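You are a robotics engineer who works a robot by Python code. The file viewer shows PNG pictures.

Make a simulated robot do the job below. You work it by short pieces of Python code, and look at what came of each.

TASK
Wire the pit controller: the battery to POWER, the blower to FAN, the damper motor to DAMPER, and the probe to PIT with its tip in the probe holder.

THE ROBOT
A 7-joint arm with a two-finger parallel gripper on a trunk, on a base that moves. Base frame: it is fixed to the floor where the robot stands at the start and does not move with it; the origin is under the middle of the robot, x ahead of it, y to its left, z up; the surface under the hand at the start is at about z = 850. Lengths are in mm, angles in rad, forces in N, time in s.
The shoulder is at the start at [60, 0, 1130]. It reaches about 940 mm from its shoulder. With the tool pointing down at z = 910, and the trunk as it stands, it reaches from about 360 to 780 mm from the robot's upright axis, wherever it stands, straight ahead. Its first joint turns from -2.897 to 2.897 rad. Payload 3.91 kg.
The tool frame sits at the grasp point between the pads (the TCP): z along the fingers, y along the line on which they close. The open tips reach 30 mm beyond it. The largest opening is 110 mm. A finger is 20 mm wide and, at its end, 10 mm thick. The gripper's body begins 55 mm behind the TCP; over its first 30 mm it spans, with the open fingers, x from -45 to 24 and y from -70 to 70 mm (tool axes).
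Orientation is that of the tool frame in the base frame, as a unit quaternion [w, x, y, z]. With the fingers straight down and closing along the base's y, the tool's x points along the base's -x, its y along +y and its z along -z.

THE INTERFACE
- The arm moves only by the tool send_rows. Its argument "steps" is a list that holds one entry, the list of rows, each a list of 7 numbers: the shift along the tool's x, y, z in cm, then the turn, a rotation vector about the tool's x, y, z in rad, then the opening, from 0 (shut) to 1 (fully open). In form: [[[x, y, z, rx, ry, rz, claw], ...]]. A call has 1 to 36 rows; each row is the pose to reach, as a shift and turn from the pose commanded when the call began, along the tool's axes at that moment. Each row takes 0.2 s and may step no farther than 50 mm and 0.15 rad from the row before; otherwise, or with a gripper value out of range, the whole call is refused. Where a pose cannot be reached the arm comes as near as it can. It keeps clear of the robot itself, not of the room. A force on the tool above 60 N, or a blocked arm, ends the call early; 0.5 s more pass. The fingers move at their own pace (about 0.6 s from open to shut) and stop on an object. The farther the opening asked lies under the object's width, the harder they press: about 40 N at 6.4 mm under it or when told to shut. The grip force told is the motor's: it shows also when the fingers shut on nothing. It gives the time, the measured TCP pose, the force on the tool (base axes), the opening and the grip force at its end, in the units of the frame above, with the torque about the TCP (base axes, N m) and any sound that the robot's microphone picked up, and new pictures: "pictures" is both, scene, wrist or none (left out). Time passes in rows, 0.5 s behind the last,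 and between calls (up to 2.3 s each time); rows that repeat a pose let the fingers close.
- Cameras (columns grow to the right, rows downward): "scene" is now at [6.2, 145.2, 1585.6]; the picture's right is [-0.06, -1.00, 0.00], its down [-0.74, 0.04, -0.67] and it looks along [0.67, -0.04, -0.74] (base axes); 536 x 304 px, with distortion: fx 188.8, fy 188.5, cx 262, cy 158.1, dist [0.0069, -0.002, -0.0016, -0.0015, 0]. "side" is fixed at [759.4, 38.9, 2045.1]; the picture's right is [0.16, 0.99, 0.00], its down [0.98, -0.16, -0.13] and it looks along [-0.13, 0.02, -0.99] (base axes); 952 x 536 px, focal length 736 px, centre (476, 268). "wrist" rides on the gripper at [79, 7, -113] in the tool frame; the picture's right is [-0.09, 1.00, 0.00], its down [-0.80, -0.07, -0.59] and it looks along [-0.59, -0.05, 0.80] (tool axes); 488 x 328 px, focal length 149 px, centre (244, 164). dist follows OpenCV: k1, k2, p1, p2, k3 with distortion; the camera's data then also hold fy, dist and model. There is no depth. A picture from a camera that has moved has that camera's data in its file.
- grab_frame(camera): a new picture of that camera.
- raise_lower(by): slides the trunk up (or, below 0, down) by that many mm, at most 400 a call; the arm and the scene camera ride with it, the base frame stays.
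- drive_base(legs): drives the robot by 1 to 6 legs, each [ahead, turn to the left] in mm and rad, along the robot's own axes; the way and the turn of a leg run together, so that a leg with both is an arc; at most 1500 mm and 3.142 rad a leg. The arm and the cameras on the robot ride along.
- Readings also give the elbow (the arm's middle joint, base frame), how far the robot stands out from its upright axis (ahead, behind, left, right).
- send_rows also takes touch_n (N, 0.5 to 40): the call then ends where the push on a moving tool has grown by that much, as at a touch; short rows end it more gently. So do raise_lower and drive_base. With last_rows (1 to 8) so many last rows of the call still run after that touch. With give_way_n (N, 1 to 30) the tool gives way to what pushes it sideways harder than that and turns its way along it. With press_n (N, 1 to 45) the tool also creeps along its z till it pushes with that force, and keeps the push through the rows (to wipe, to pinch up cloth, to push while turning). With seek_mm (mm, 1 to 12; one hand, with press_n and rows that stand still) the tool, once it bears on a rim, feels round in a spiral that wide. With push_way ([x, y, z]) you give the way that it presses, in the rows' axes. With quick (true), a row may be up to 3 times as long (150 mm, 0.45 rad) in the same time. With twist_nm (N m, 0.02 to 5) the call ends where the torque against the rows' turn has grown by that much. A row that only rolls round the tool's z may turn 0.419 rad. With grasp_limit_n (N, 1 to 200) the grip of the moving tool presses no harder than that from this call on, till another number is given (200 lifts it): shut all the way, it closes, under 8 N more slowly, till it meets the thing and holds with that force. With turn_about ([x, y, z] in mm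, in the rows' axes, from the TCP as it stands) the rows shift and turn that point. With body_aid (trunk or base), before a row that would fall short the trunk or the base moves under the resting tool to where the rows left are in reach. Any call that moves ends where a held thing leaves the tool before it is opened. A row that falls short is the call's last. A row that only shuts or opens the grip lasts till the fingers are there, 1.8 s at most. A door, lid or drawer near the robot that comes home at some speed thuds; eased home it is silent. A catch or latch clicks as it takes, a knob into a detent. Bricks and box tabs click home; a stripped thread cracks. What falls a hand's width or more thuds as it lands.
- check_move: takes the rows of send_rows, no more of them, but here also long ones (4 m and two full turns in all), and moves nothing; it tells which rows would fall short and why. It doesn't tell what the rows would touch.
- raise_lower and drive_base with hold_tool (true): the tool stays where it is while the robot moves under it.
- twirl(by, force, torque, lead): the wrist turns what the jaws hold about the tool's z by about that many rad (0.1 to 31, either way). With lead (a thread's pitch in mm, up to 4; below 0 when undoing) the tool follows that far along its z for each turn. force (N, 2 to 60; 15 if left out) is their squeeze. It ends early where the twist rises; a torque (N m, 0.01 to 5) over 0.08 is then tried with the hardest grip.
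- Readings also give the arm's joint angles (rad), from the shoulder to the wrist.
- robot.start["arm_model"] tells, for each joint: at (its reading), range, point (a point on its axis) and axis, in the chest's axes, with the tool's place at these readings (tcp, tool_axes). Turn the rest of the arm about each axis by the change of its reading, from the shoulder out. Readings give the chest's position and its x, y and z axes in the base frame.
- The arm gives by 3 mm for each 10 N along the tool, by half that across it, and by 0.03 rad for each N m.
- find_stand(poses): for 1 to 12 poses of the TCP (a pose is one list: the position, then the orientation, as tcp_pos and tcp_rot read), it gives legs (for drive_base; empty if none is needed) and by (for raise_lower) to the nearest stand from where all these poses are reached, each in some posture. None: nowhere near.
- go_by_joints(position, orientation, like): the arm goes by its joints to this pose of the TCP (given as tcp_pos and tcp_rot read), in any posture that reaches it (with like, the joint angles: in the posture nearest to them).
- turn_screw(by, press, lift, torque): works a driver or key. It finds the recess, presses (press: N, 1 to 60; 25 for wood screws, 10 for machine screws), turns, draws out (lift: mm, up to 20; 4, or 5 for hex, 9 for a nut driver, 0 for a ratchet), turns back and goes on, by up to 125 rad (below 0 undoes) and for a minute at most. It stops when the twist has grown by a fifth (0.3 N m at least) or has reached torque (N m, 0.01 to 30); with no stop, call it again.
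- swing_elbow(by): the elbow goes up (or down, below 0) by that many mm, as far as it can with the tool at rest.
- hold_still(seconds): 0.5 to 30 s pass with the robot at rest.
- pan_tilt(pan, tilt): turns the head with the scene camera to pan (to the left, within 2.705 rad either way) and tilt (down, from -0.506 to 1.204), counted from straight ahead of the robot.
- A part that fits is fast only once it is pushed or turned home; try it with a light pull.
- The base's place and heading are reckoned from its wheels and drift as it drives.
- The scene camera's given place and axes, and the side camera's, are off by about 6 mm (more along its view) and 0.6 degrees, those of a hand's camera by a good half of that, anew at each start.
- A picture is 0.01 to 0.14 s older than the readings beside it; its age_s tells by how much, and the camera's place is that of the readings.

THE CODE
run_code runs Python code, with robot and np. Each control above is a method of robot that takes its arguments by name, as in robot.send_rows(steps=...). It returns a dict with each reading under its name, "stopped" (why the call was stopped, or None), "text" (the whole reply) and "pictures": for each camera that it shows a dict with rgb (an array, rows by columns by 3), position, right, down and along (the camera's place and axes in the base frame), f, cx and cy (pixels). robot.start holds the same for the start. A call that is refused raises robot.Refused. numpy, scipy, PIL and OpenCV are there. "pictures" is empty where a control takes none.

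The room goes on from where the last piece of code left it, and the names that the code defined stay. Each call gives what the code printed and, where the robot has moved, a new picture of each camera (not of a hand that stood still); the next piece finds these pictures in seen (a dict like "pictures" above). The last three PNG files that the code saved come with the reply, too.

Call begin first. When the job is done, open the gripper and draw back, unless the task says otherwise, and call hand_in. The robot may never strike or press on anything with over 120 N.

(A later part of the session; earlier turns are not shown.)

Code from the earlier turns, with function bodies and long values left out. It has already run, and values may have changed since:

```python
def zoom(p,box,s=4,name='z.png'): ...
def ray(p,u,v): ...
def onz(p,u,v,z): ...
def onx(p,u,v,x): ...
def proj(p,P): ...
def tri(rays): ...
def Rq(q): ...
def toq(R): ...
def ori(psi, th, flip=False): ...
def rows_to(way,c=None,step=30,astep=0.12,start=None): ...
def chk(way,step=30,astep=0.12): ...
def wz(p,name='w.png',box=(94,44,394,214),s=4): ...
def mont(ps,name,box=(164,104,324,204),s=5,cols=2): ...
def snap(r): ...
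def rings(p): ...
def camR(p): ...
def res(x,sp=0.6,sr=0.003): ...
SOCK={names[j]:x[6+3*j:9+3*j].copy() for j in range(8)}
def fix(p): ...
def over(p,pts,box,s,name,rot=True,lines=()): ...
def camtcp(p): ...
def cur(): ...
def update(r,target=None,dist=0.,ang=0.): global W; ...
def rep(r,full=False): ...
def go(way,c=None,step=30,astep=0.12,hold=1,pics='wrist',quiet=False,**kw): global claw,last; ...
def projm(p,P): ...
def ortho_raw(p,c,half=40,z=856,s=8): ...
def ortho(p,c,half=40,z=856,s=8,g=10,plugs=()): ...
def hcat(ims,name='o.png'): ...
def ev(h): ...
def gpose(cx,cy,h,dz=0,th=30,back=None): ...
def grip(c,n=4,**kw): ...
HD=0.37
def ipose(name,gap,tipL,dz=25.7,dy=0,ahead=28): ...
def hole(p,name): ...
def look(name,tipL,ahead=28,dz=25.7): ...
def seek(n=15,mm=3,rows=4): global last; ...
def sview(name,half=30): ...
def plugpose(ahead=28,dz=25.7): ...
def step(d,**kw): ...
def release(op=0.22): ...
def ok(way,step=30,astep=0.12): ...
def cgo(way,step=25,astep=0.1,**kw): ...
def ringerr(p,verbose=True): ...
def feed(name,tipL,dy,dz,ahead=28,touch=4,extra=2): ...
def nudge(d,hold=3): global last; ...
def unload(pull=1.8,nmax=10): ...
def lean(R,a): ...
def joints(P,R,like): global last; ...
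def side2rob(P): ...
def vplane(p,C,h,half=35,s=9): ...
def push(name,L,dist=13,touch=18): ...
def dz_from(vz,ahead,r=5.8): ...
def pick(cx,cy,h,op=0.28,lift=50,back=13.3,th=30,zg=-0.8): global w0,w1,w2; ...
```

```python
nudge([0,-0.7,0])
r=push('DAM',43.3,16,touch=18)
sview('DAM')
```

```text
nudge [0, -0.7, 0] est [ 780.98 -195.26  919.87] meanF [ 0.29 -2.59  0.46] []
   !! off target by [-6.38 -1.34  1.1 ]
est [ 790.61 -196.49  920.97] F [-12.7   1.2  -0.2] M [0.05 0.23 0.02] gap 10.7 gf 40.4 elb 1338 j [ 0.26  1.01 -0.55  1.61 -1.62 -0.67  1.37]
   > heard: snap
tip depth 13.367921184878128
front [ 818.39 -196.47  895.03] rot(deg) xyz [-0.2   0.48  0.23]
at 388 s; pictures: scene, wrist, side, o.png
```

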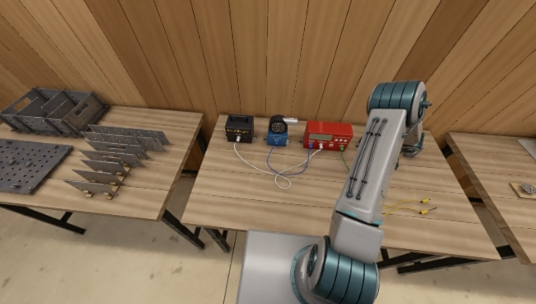

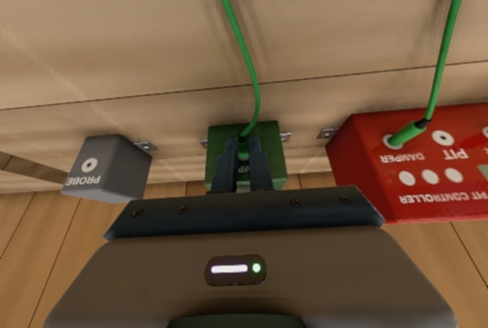

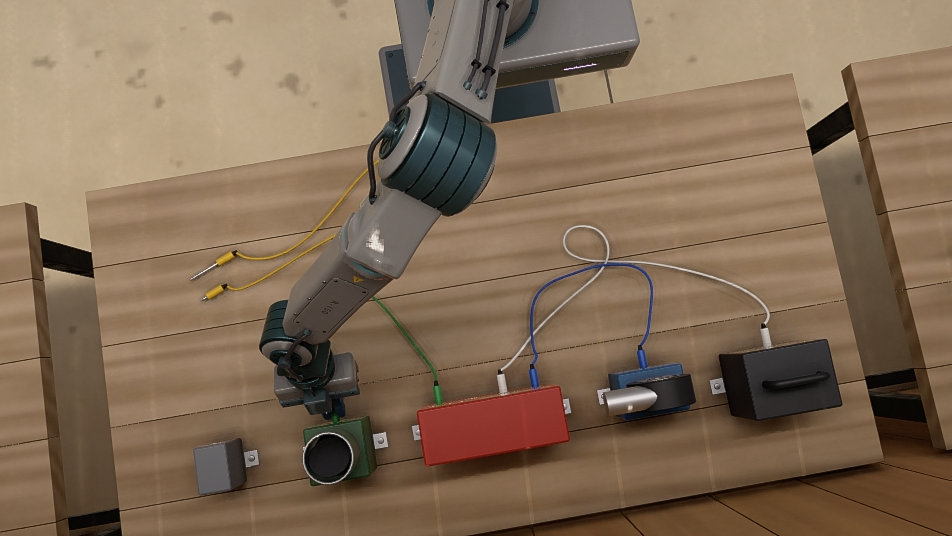

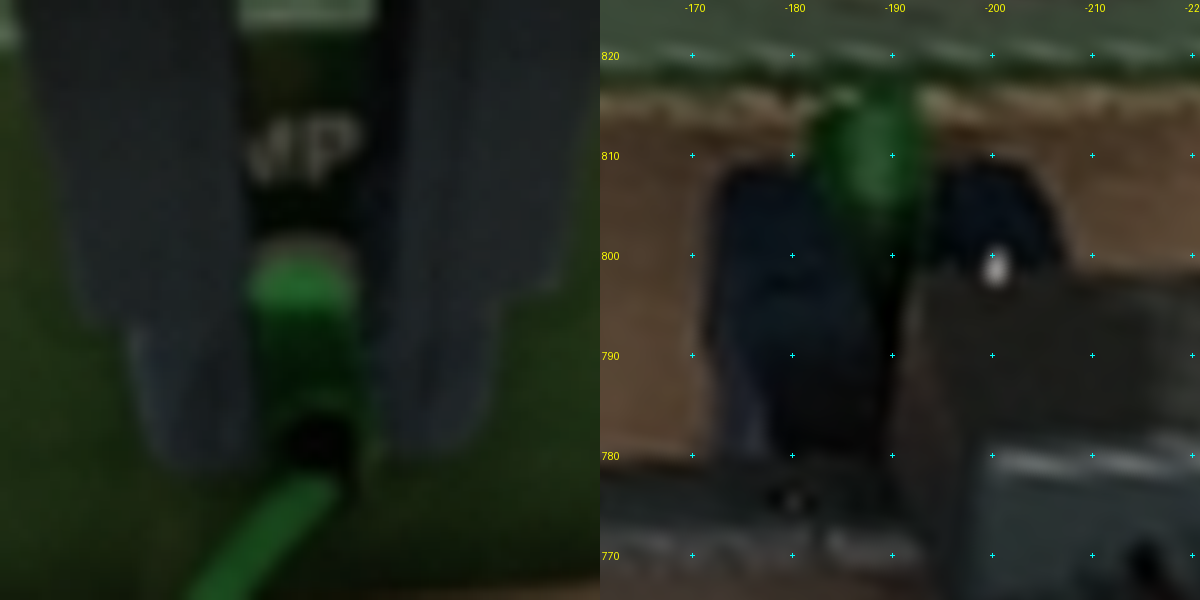

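```python
unload(); nudge([0.6,0,0]); release()
SB=robot.grab_frame(camera='side')['pictures']['side']
hcat([over(W,[],(194,94,294,174),6,None),ortho(SB,(555,-360),55,s=7)])
```

```text
nudge [-3.0, 0, 0] est [ 790.23 -195.67  920.65] meanF [-6.86  0.03  0.2 ] []
  nudge [-2.3, 0, 0] est [ 790.26 -195.68  920.53] meanF [-1.46 -2.75  1.61] []
  nudge [-0.9, 0, 0] est [ 790.16 -195.72  920.48] meanF [-0.31 -1.85  2.22] []
  nudge [-0.6, 0, 0] est [ 790.58 -195.14  920.51] meanF [ 2.94 -4.25  2.3 ] []
  nudge [1.2, 0, 0] est [ 790.26 -194.96  920.92] meanF [ 0.49 -2.01  0.74] []
  nudge [0.6, 0, 0] est [ 790.26 -194.95  920.91] meanF [ 0.48 -2.93  1.1 ] []
est [ 790.1  -194.88  920.68] F [ 0.5 -0.7 -0.1] M [ 0.    0.01 -0.01] gap 24.7 gf 0.1 elb 1343 j [ 0.26  1.   -0.54  1.62 -1.6  -0.67  1.35]
   > mean force: [0.03, -0.44, -0.06]
est [ 745.85 -194.44  975.84] F [1.  0.1 0.1] M [ 0.01 -0.02 -0.01] gap 24.7 gf 0.0 elb 1394 j [ 0.25  0.85 -0.6   1.77 -1.68 -0.71  1.33]
   > mean force: [-0.15, -0.13, -0.02]
at 397 s; pictures: scene, wrist, side, o.png
```

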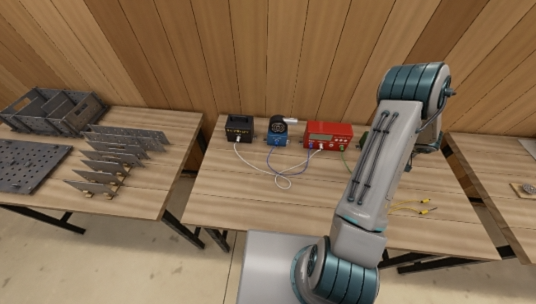

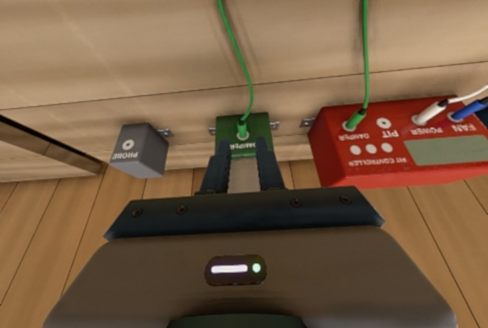

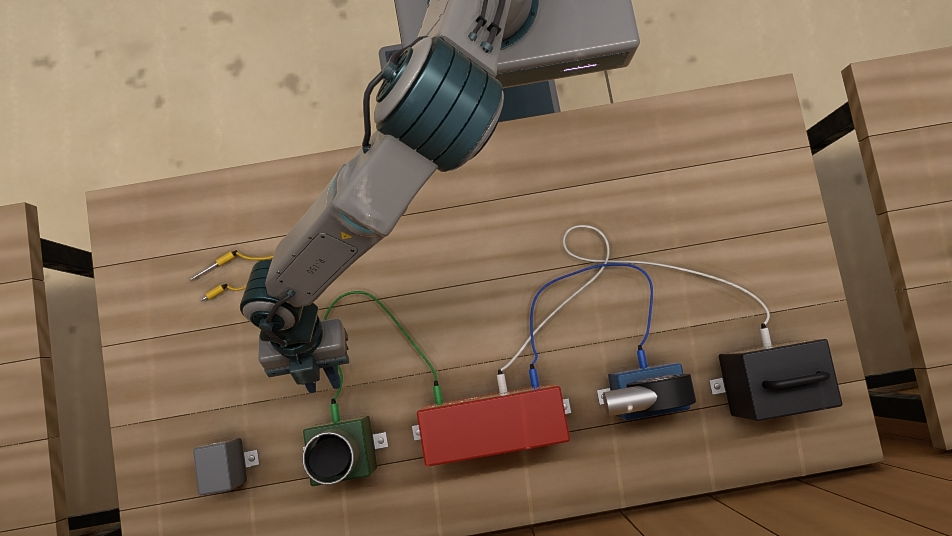

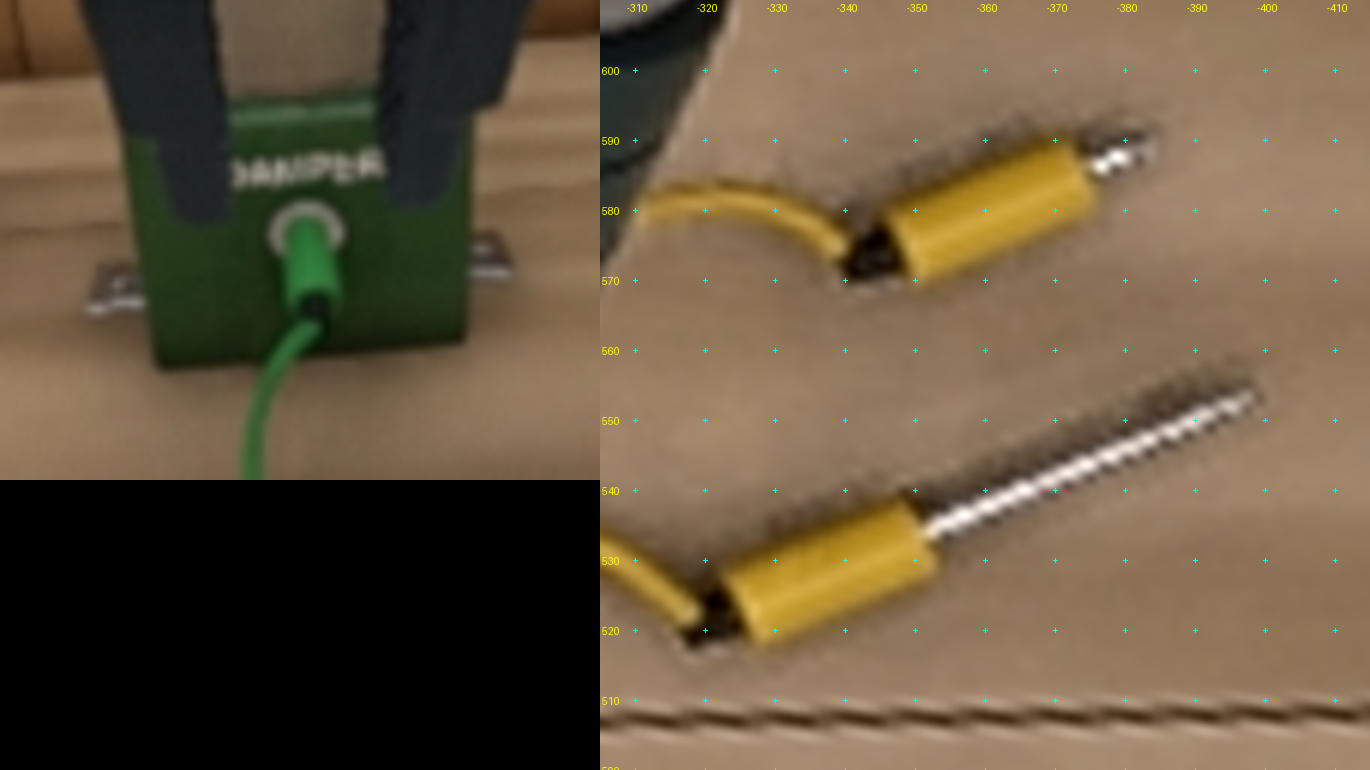

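```python
cgo([((680,-280,1010),ori(-30,30)),((577,-345,970),ori(-67,30)),((576,-347,912),None)],c=0.3,hold=2)
hcat([ortho(W,(562,-365),55,s=7,plugs=[(584.5,-367.5,-67),(533.5,-343.5,-67.5)])])
```

```text
est [ 577.98 -346.69  912.54] F [ 0.  -0.2  0. ] M [ 0.    0.   -0.01] gap 32.7 gf 0.1 elb 1344 j [ 0.35  1.01 -0.75  1.88 -1.26 -0.38  1.85]
   > mean force: [0.03, -0.02, -0.38]
at 400 s; pictures: scene, wrist, side, o.png
```

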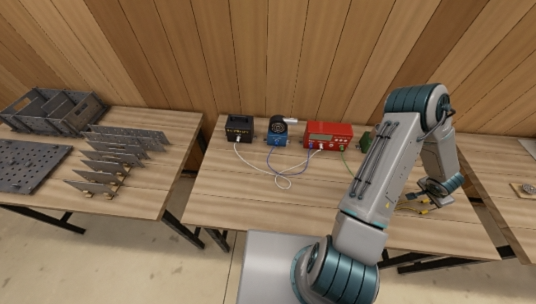

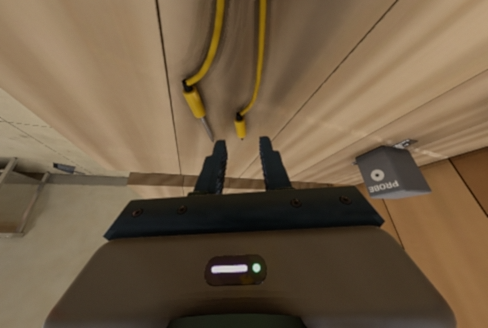

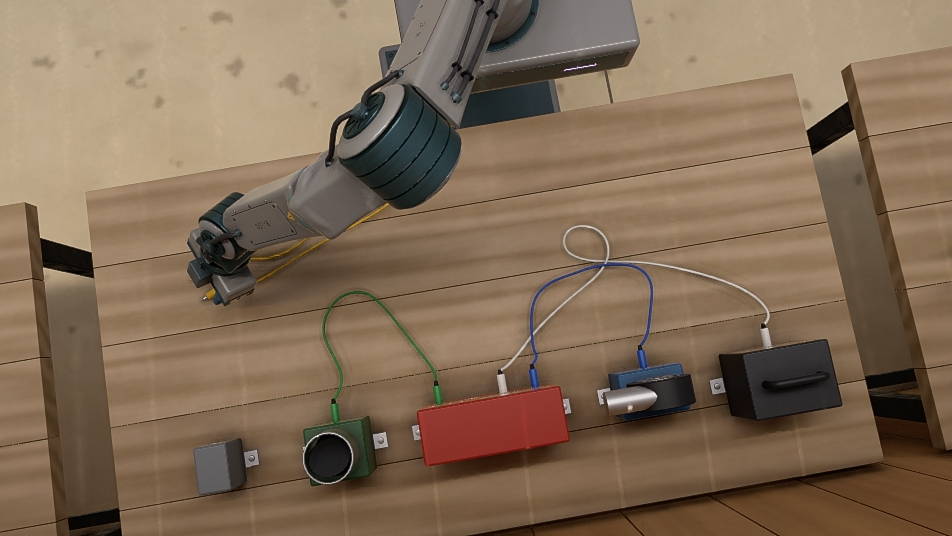

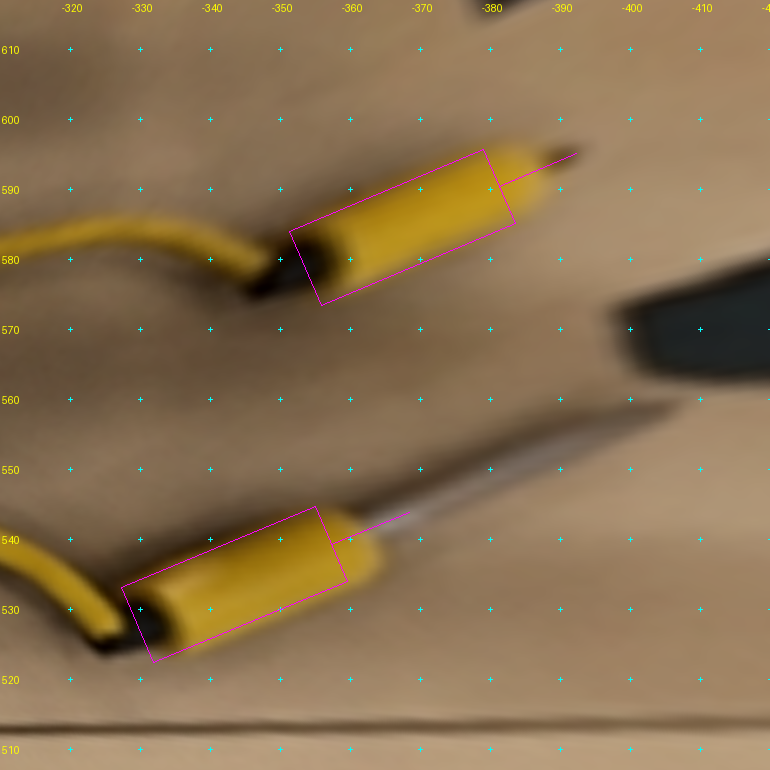

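```python
if pick(584.7,-367.7,-67,lift=60,zg=-0.4):
    P,R=ipose('PIT',15,11,dz=26,ahead=28.5)
    cgo([((610,-250,1010),ori(-45,30)),((690,-30,1000),ori(-5,30)),(P+[-15,0,20],R),(P,R)],step=18,hold=2); go((P,R),hold=2)
    ringerr(W)
    Q=look('PIT',11)
```

```text
est [ 579.45 -355.82  880.94] F [0.7 0.1 1.8] M [ 0.02 -0.01 -0.02] gap 30.7 gf 0.0 elb 1306 j [ 0.36  1.11 -0.76  1.84 -1.14 -0.41  1.79]
   > mean force: [0.15, 0.56, 1.54]
est [ 579.69 -356.01  880.96] F [1.1 0.9 4.2] M [-0.01 -0.01  0.  ] gap 10.0 gf 39.3 elb 1306 j [ 0.36  1.11 -0.76  1.84 -1.14 -0.42  1.79]
   > mean force: [0.95, 0.81, 2.99]
est [ 579.1  -356.65  941.63] F [-0.1  0.   0.6] M [-0.01  0.05  0.  ] gap 10.0 gf 39.8 elb 1362 j [ 0.37  0.95 -0.75  1.87 -1.41 -0.36  1.96]
   > mean force: [-0.64, -0.03, 0.14]
est [764.8   14.56 919.45] F [ 1.5  0.9 -0.1] M [-0.01  0.02  0.01] gap 10.0 gf 39.8 elb 1390 j [-0.2   0.86 -0.58  2.05 -1.09 -0.53  1.1 ]
   > mean force: [0.43, 0.22, -0.15]
est [764.44  13.96 919.41] F [0.9 0.3 0.1] M [-0.03  0.02 -0.01] gap 10.0 gf 40.2 elb 1388 j [-0.2   0.86 -0.58  2.05 -1.1  -0.54  1.09]
   > mean force: [0.08, 0.21, -0.1]
hole px 251.5 163.2 pred 245.6 162.8 diff mm [0.   7.47 1.26]
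tip [803.43  14.27 893.7 ] tip-hole [-15.39  -7.81  -1.23]
at 414 s; pictures: scene, wrist, side, m.png, o.png
```

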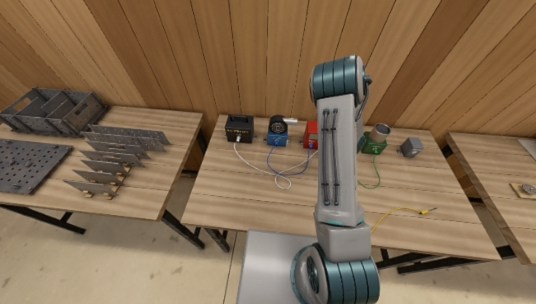

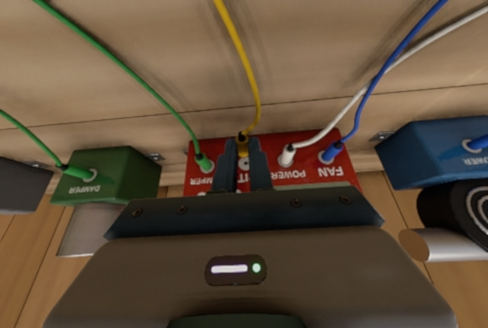

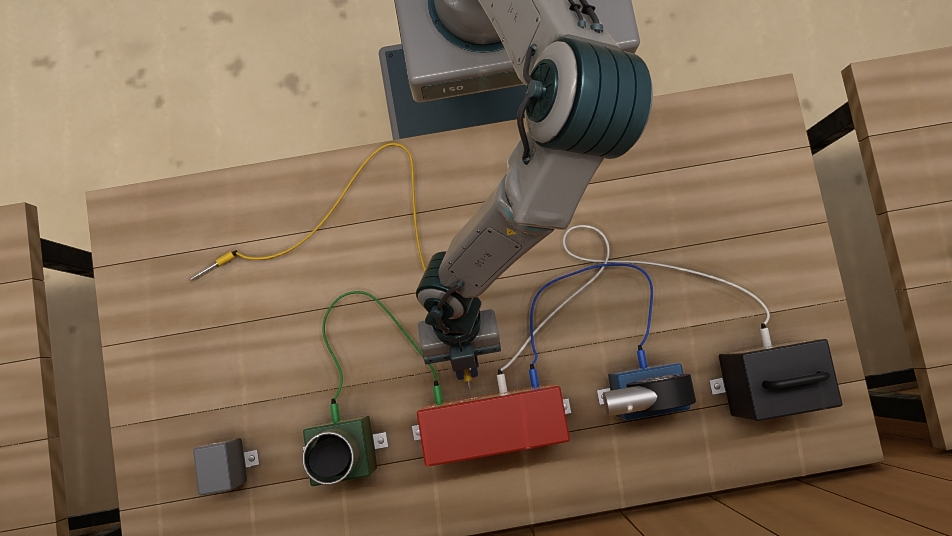

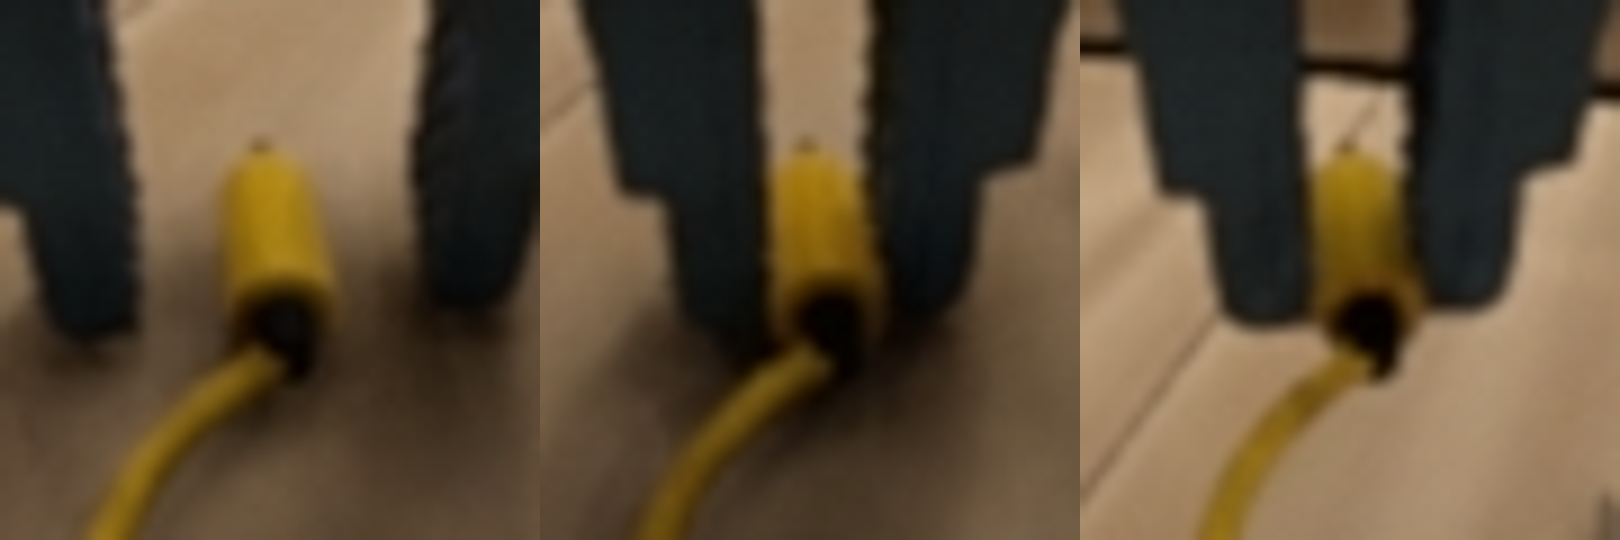

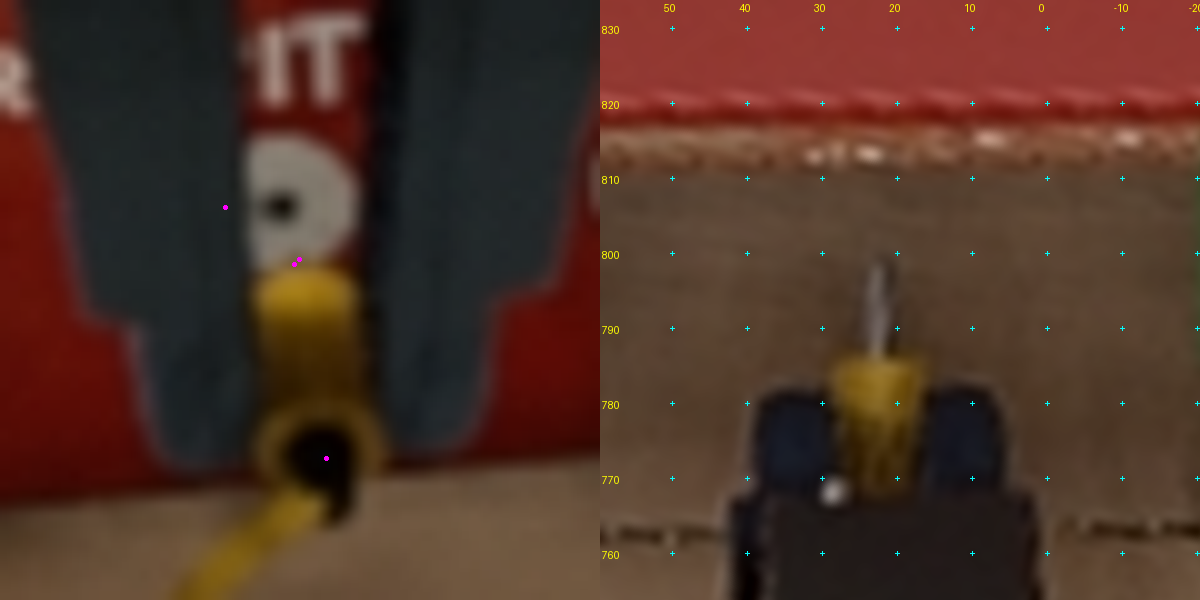

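```python
print(onx(W,245.9,163.4,SOCK['PIT'][0])-SOCK['PIT'],dz_from(268,27.8))
feed('PIT',13.5,-0.3,27.0,27.8)
f=nudge([0,0,0])
sview('PIT')
```

```text
[0.   0.38 0.91] 26.397220881611577
est [773.91  13.61 920.58] F [ 0.4  0.4 -0.4] M [-0.03 -0.01  0.  ] gap 10.0 gf 39.8 elb 1385 j [-0.2   0.87 -0.58  2.02 -1.14 -0.53  1.15]
   > mean force: [0.42, -0.2, 0.36]
est [782.81  14.51 919.92] F [-1.7  2.3  0.5] M [0.04 0.01 0.1 ] gap 10.0 gf 40.5 elb 1387 j [-0.18  0.87 -0.57  1.99 -1.18 -0.52  1.18]
   > stopped in row 11: the force on the tool changed by as much as was asked; the commanded pose now lies on the row's line, as far along as the tool got
tip depth 5.296424616748709
  nudge [0, 0, 0] est [782.18  14.76 920.41] meanF [-0.99  2.21  0.  ] []
at 418 s; pictures: scene, wrist, side, o.png
```

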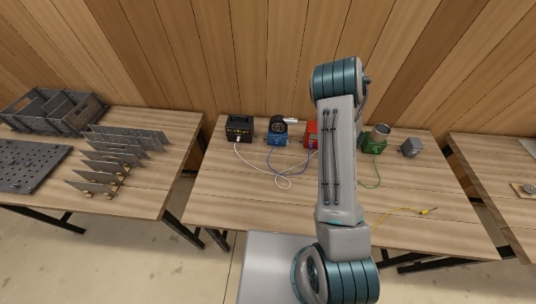

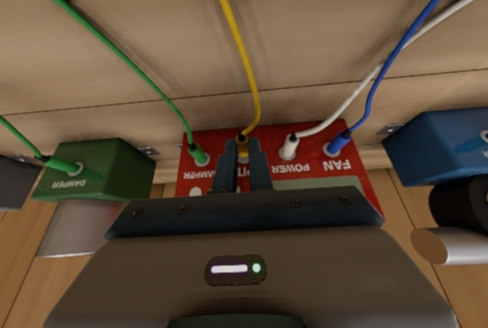

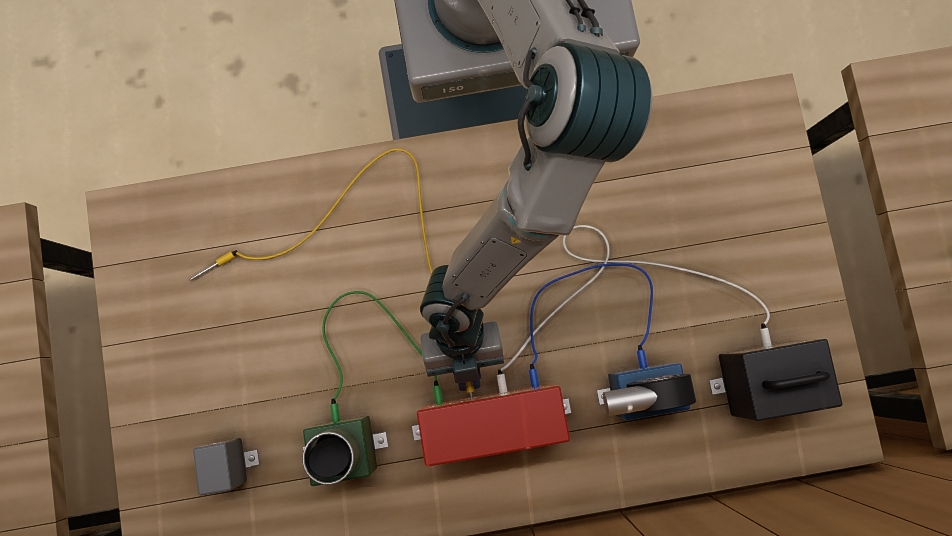

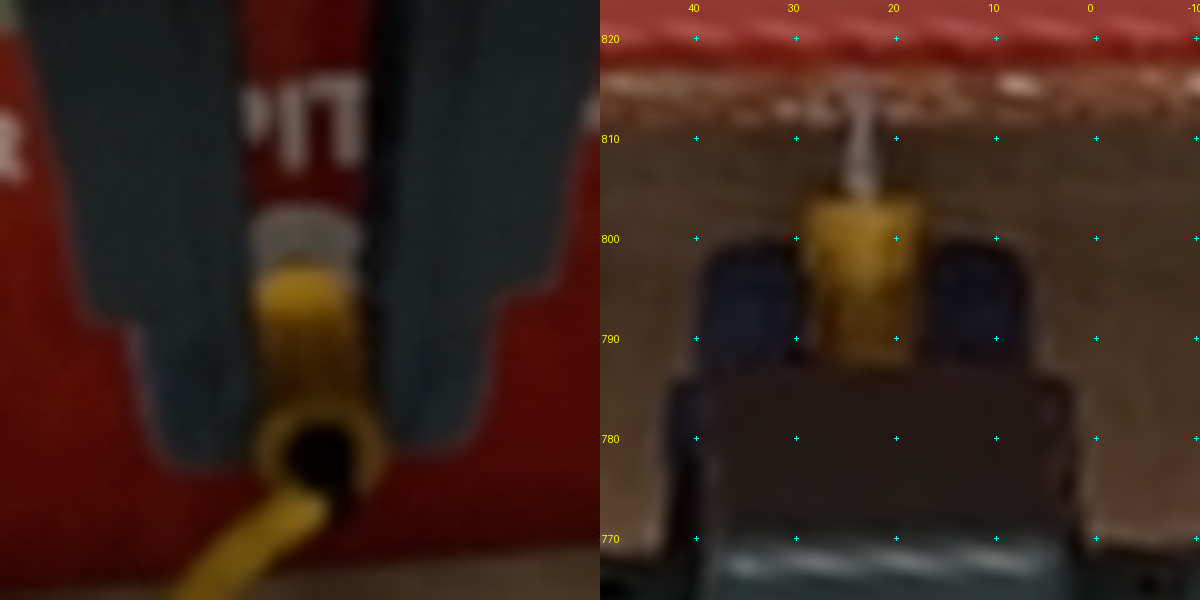

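```python
nudge([0,0.5,0])
r=push('PIT',41.3,15,touch=18)
sview('PIT')
```

```text
nudge [0, 0.5, 0] est [782.19  14.76 920.41] meanF [-0.46  2.65  0.13] []
est [794.07  14.86 920.32] F [-10.1   3.1   0.6] M [0.07 0.2  0.13] gap 10.0 gf 40.1 elb 1379 j [-0.17  0.88 -0.55  1.95 -1.22 -0.49  1.23]
   > heard: snap
tip depth 16.549105862207853
front [821.92  15.12 894.46] rot(deg) xyz [-0.07  0.31  0.59]
at 423 s; pictures: scene, wrist, side, o.png
```

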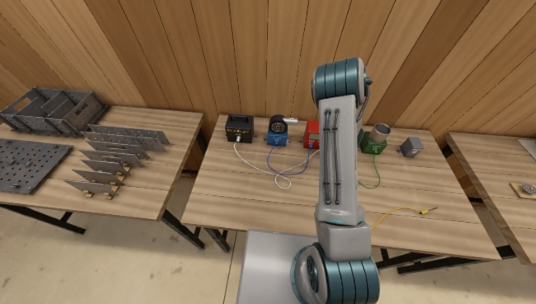

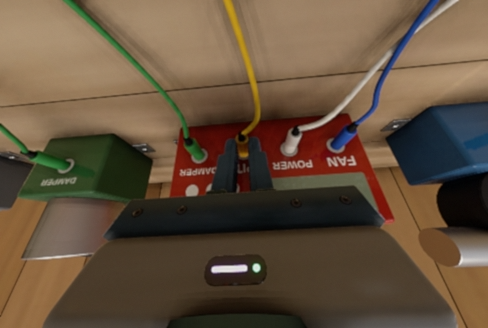

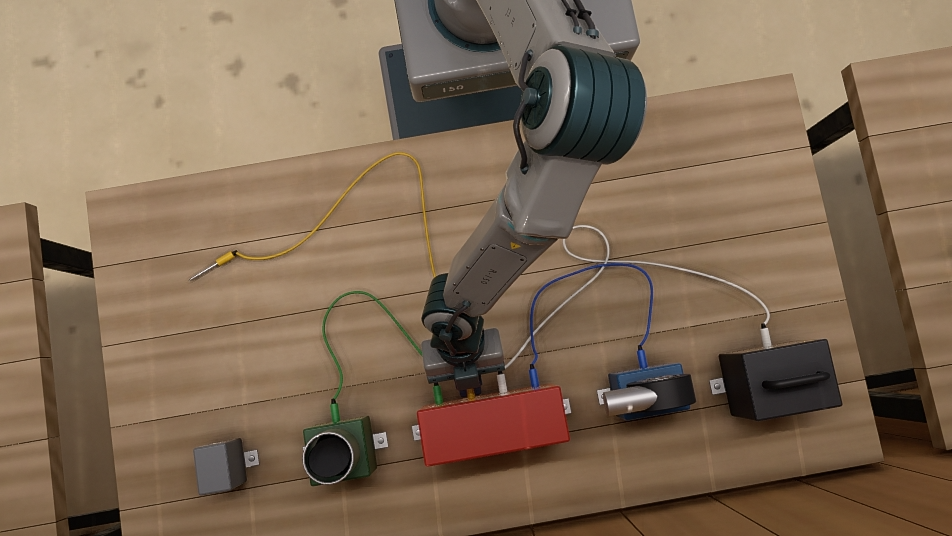

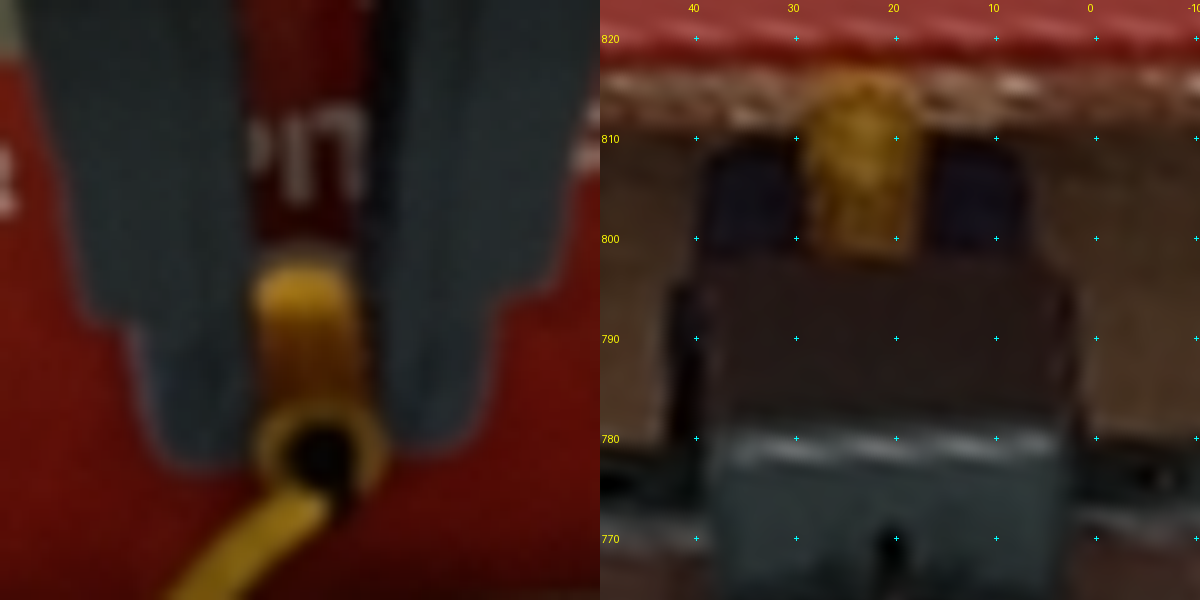

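```python
unload(); nudge([0.6,0,0]); release(0.2)
a=over(W,[],(174,94,314,174),5,None)
cgo([((680,-150,1020),ori(0,30)),((540,-350,1000),ori(-30,30)),((520,-372,950),ori(-10,30)),((505,-372,920),ori(0,30))],c=0.9,hold=2)
hcat([a,vplane(W,(541,-362),-67.5,half=55,s=8)])
```

```text
nudge [-3.0, 0, 0] est [791.55  15.43 919.52] meanF [-6.69  1.43  0.23] []
  nudge [-2.2, 0, 0] est [791.66  14.41 920.09] meanF [-3.05  2.5  -0.39] []
  nudge [-1.3, 0, 0] est [791.37  15.37 919.56] meanF [-0.65  2.85  0.04] []
  nudge [-0.7, 0, 0] est [791.78  15.11 919.29] meanF [ 1.21  3.   -0.07] []
  nudge [-0.6, 0, 0] est [791.25  15.3  919.08] meanF [ 3.64  3.12 -0.16] []
  nudge [1.2, 0, 0] est [791.31  15.28 919.09] meanF [1.45 2.75 0.04] []
  nudge [0.6, 0, 0] est [791.31  15.27 919.09] meanF [ 1.51  2.72 -0.1 ] []
est [790.51  13.94 919.94] F [ 0.5 -0.4 -0.1] M [ 0.   -0.04 -0.01] gap 22.2 gf 0.0 elb 1381 j [-0.18  0.88 -0.56  1.97 -1.19 -0.5   1.19]
   > mean force: [0.25, 0.3, 0.14]
est [746.41  14.04 975.42] F [-0.3  0.3  0. ] M [0.   0.   0.03] gap 22.2 gf 0.1 elb 1439 j [-0.21  0.69 -0.6   2.12 -1.3  -0.47  1.23]
   > mean force: [0.05, 0.23, -0.22]
est [ 502.7  -369.89  919.4 ] F [ 0.1  0.5 -0.1] M [-0.01 -0.03  0.02] gap 99.1 gf 0.1 elb 1334 j [ 0.75  1.03 -0.73  1.75 -1.62 -1.06  0.82]
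   > mean force: [0.17, 0.47, -0.27]
at 437 s; pictures: scene, wrist, side, o.png
```

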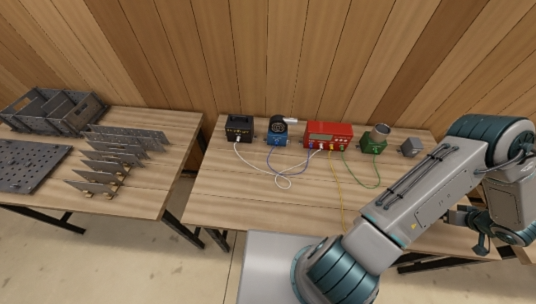

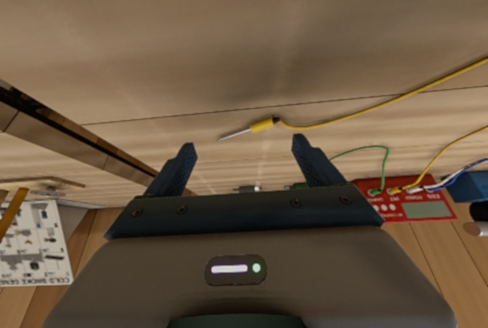

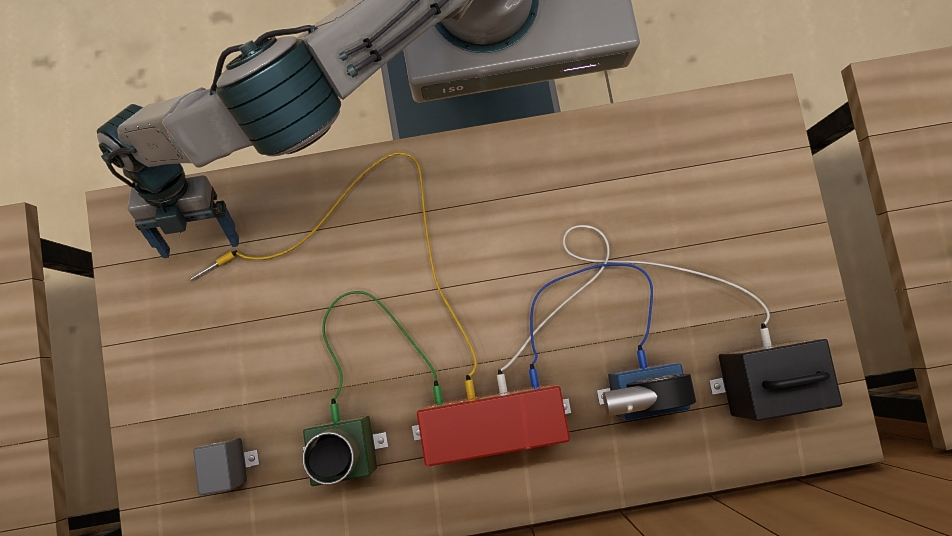

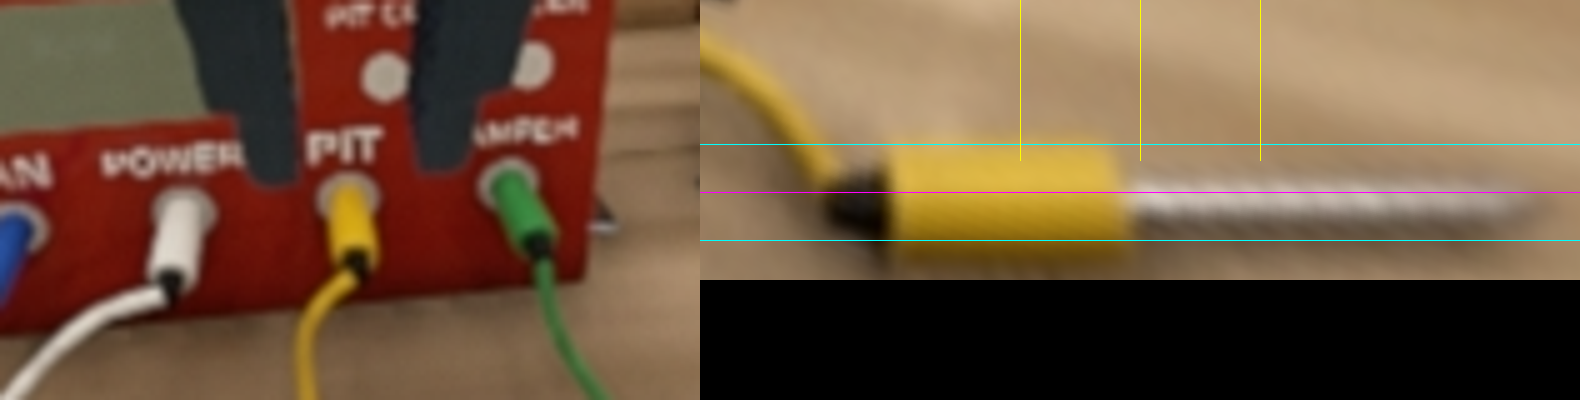

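```python
cgo([((510,-360,960),ori(-10,30)),((526,-326,935),ori(-67.5,30)),((526,-326,912),None)],c=0.3,hold=2)
o1=ortho(W,(540,-358),45,s=7,plugs=[(533.3,-344,-67.5)])
if pick(533.3,-344,-67.5,lift=60,zg=-0.2):
    P,R=ipose('HOL',15,51,dz=26,ahead=28.3)
    cgo([((600,-370,960),ori(-35,30)),(P+[-20,0,15],R),(P,R)],step=18,hold=2); go((P,R),hold=2)
    ringerr(W)
    S=robot.grab_frame(camera='side')['pictures']['side']
    hcat([over(W,[],(214,129,274,189),10,None),ortho(S,(780,-375),50,z=894,s=6)])
```

```text
est [ 526.81 -327.31  913.12] F [-0.6 -0.1  0.3] M [-0.04 -0.02 -0.01] gap 33.0 gf 0.2 elb 1360 j [ 0.38  0.95 -0.74  2.05 -0.99 -0.42  1.52]
   > mean force: [-0.07, 0.26, -0.06]
est [ 528.08 -331.96  881.5 ] F [-0.1  0.2  0.2] M [0.   0.01 0.02] gap 30.9 gf 0.1 elb 1332 j [ 0.38  1.05 -0.74  2.01 -0.91 -0.47  1.49]
   > mean force: [0.18, 0.02, -0.13]
est [ 528.   -332.11  881.42] F [-0.4 -0.4  0.2] M [ 0.03  0.   -0.01] gap 10.4 gf 40.2 elb 1332 j [ 0.38  1.05 -0.74  2.01 -0.91 -0.47  1.49]
   > mean force: [-0.02, 0.16, -0.07]
est [ 528.11 -332.23  941.74] F [ 0.1  0.9 -0.3] M [ 0.02 -0.03 -0.01] gap 10.4 gf 40.0 elb 1392 j [ 0.4   0.86 -0.72  2.05 -1.14 -0.36  1.6 ]
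   > mean force: [-0.09, 0.0, -0.12]
est [ 727.55 -381.14  920.12] F [ 0.5 -0.2  0.1] M [-0.02  0.01  0.02] gap 10.5 gf 39.8 elb 1277 j [ 0.62  1.18 -0.6   1.22 -1.78 -0.92  1.42]
   > mean force: [0.2, 0.03, -0.46]
est [ 727.43 -382.19  919.72] F [ 0.  -0.3 -0.5] M [-0.04 -0.03  0.01] gap 10.5 gf 40.6 elb 1274 j [ 0.62  1.19 -0.6   1.2  -1.8  -0.93  1.43]
   > mean force: [-0.35, 0.36, -0.01]
at 451 s; pictures: scene, wrist, side, m.png, o.png
```

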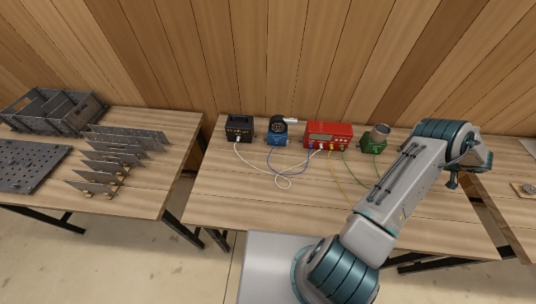

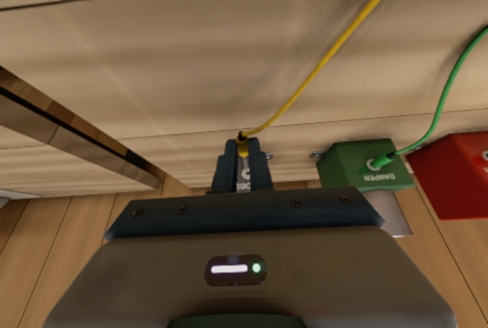

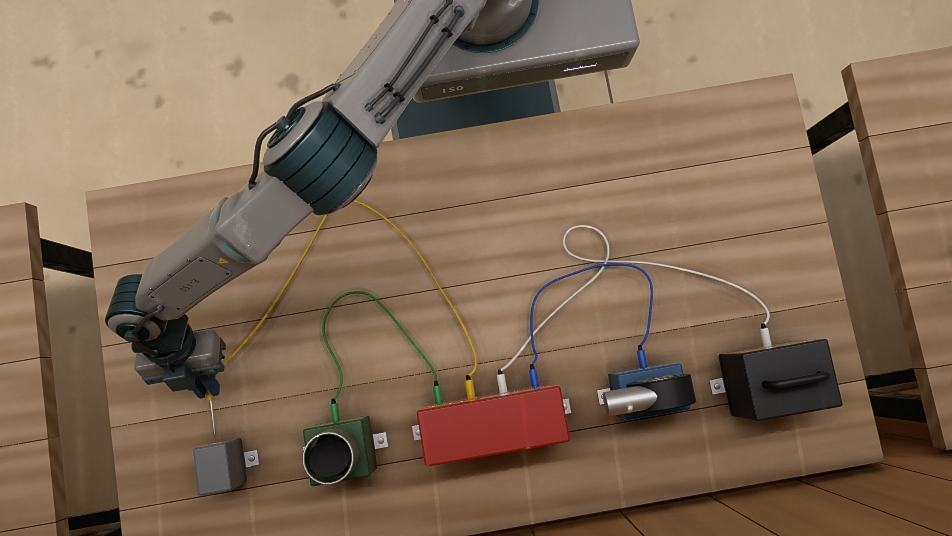

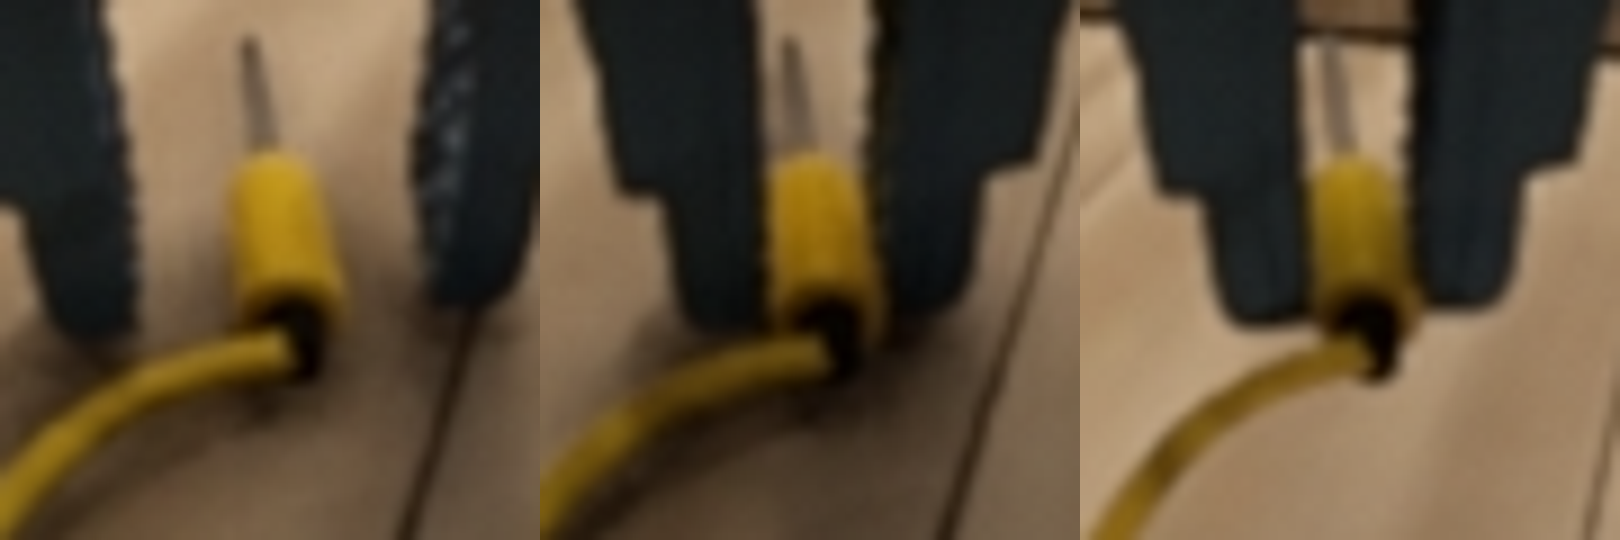

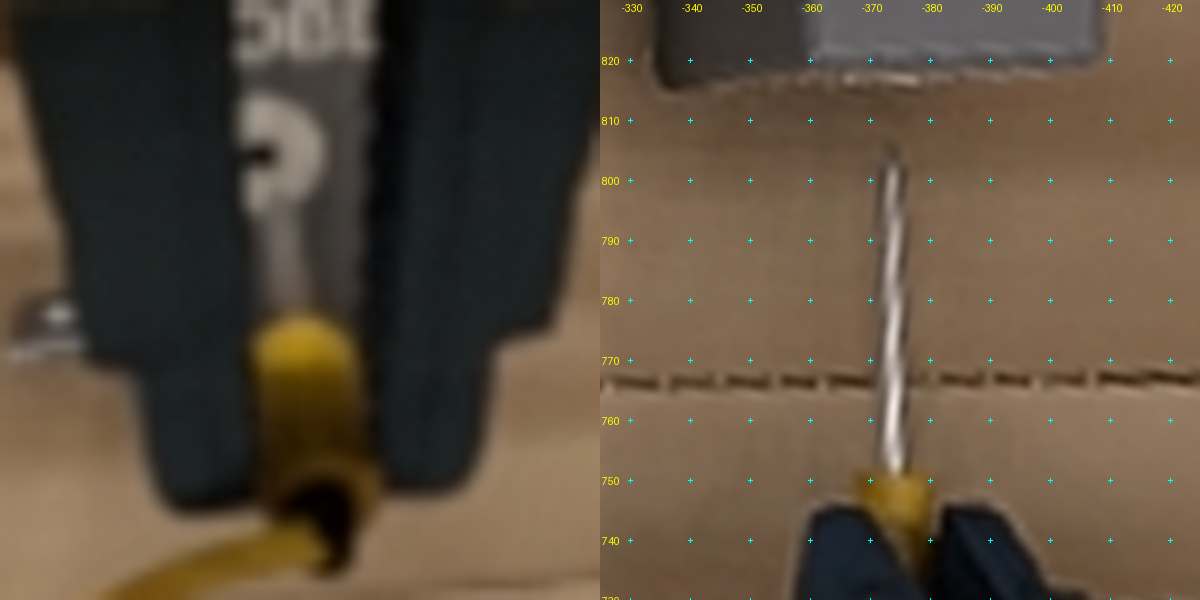

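```python
p_,R_=cur()
tip=onx(W,246.7,169.8,p_[0]+82.8); ho=onx(W,247.8,173.6,SOCK['HOL'][0])
print('tip',tip,'rel',tip-p_,'hole',ho,ho-SOCK['HOL'],'needed',ho-tip,dz_from(268,28.3))
d=ho-tip; d[1]-=d[0]*0.0064*0
go((p_+[d[0]-3,d[1],d[2]],ori(HD,30)),step=4,hold=3,touch_n=3)
S=robot.grab_frame(camera='side')['pictures']['side']
hcat([over(W,[(246.7,169.8)],(224,149,264,189),15,None),ortho(S,(800,-375),30,z=894,s=10)])
```

```text
tip [ 810.23 -381.33  892.26] rel [ 82.8    0.86 -27.46] hole [ 821.51 -380.31  894.09] [0.   1.27 0.37] needed [11.28  1.01  1.83] 26.64293431056613
est [ 735.15 -381.71  921.61] F [ 0.1  0.9 -0.8] M [ 0.    0.01 -0.06] gap 10.4 gf 40.1 elb 1271 j [ 0.61  1.2  -0.61  1.18 -1.8  -0.93  1.45]
   > mean force: [-0.26, 0.23, 0.05]
at 452 s; pictures: scene, wrist, side, o.png
```

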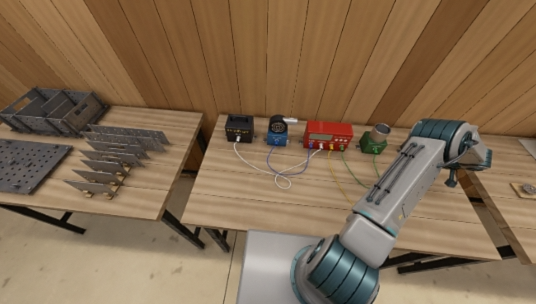

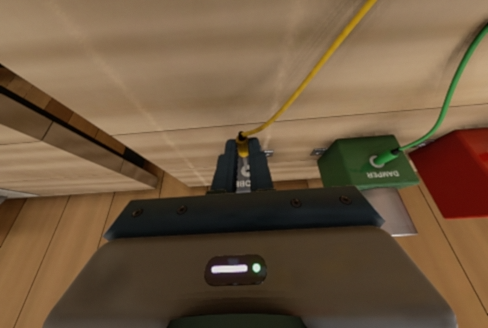

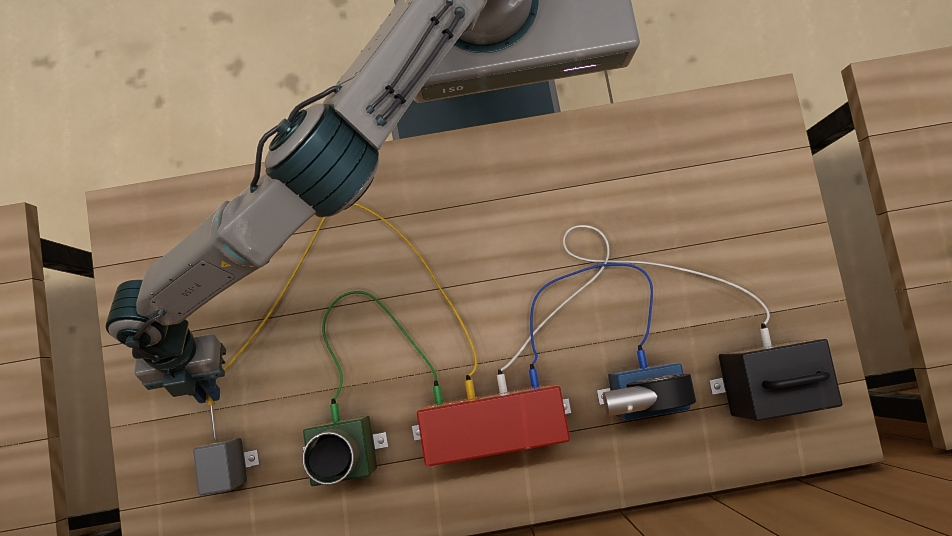

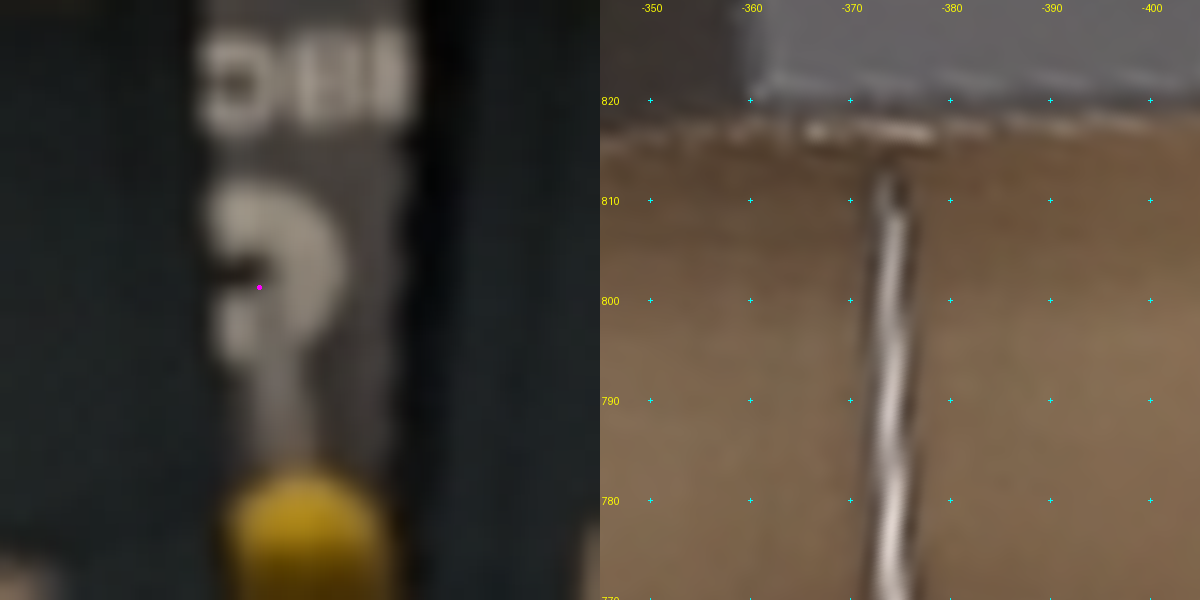

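```python
nudge([0,0.7,0])
r=go((cur()[0]+ev(HD)*22,None),step=1,touch_n=3,hold=0)
f=nudge([0,0,0]); print('depth',cur()[0][0]+82.8-SOCK['HOL'][0])
def hview():
    S=robot.grab_frame(camera='side')['pictures']['side']
    hcat([over(W,[],(214,129,274,189),10,None),ortho(S,(795,-375),40,z=894,s=7.5)])
hview()
```

```text
nudge [0, 0.7, 0] est [ 734.77 -381.72  921.14] meanF [-0.25  0.24 -0.69] []
est [ 757.17 -381.68  920.9 ] F [-1.4 -0.4  1.8] M [ 0.   -0.11  0.06] gap 10.4 gf 40.1 elb 1260 j [ 0.6   1.23 -0.61  1.1  -1.81 -0.93  1.52]
  nudge [0, 0, 0] est [ 757.55 -381.71  920.76] meanF [-0.63  0.18  1.67] []
depth 18.84497866092738
at 459 s; pictures: scene, wrist, side, o.png
```

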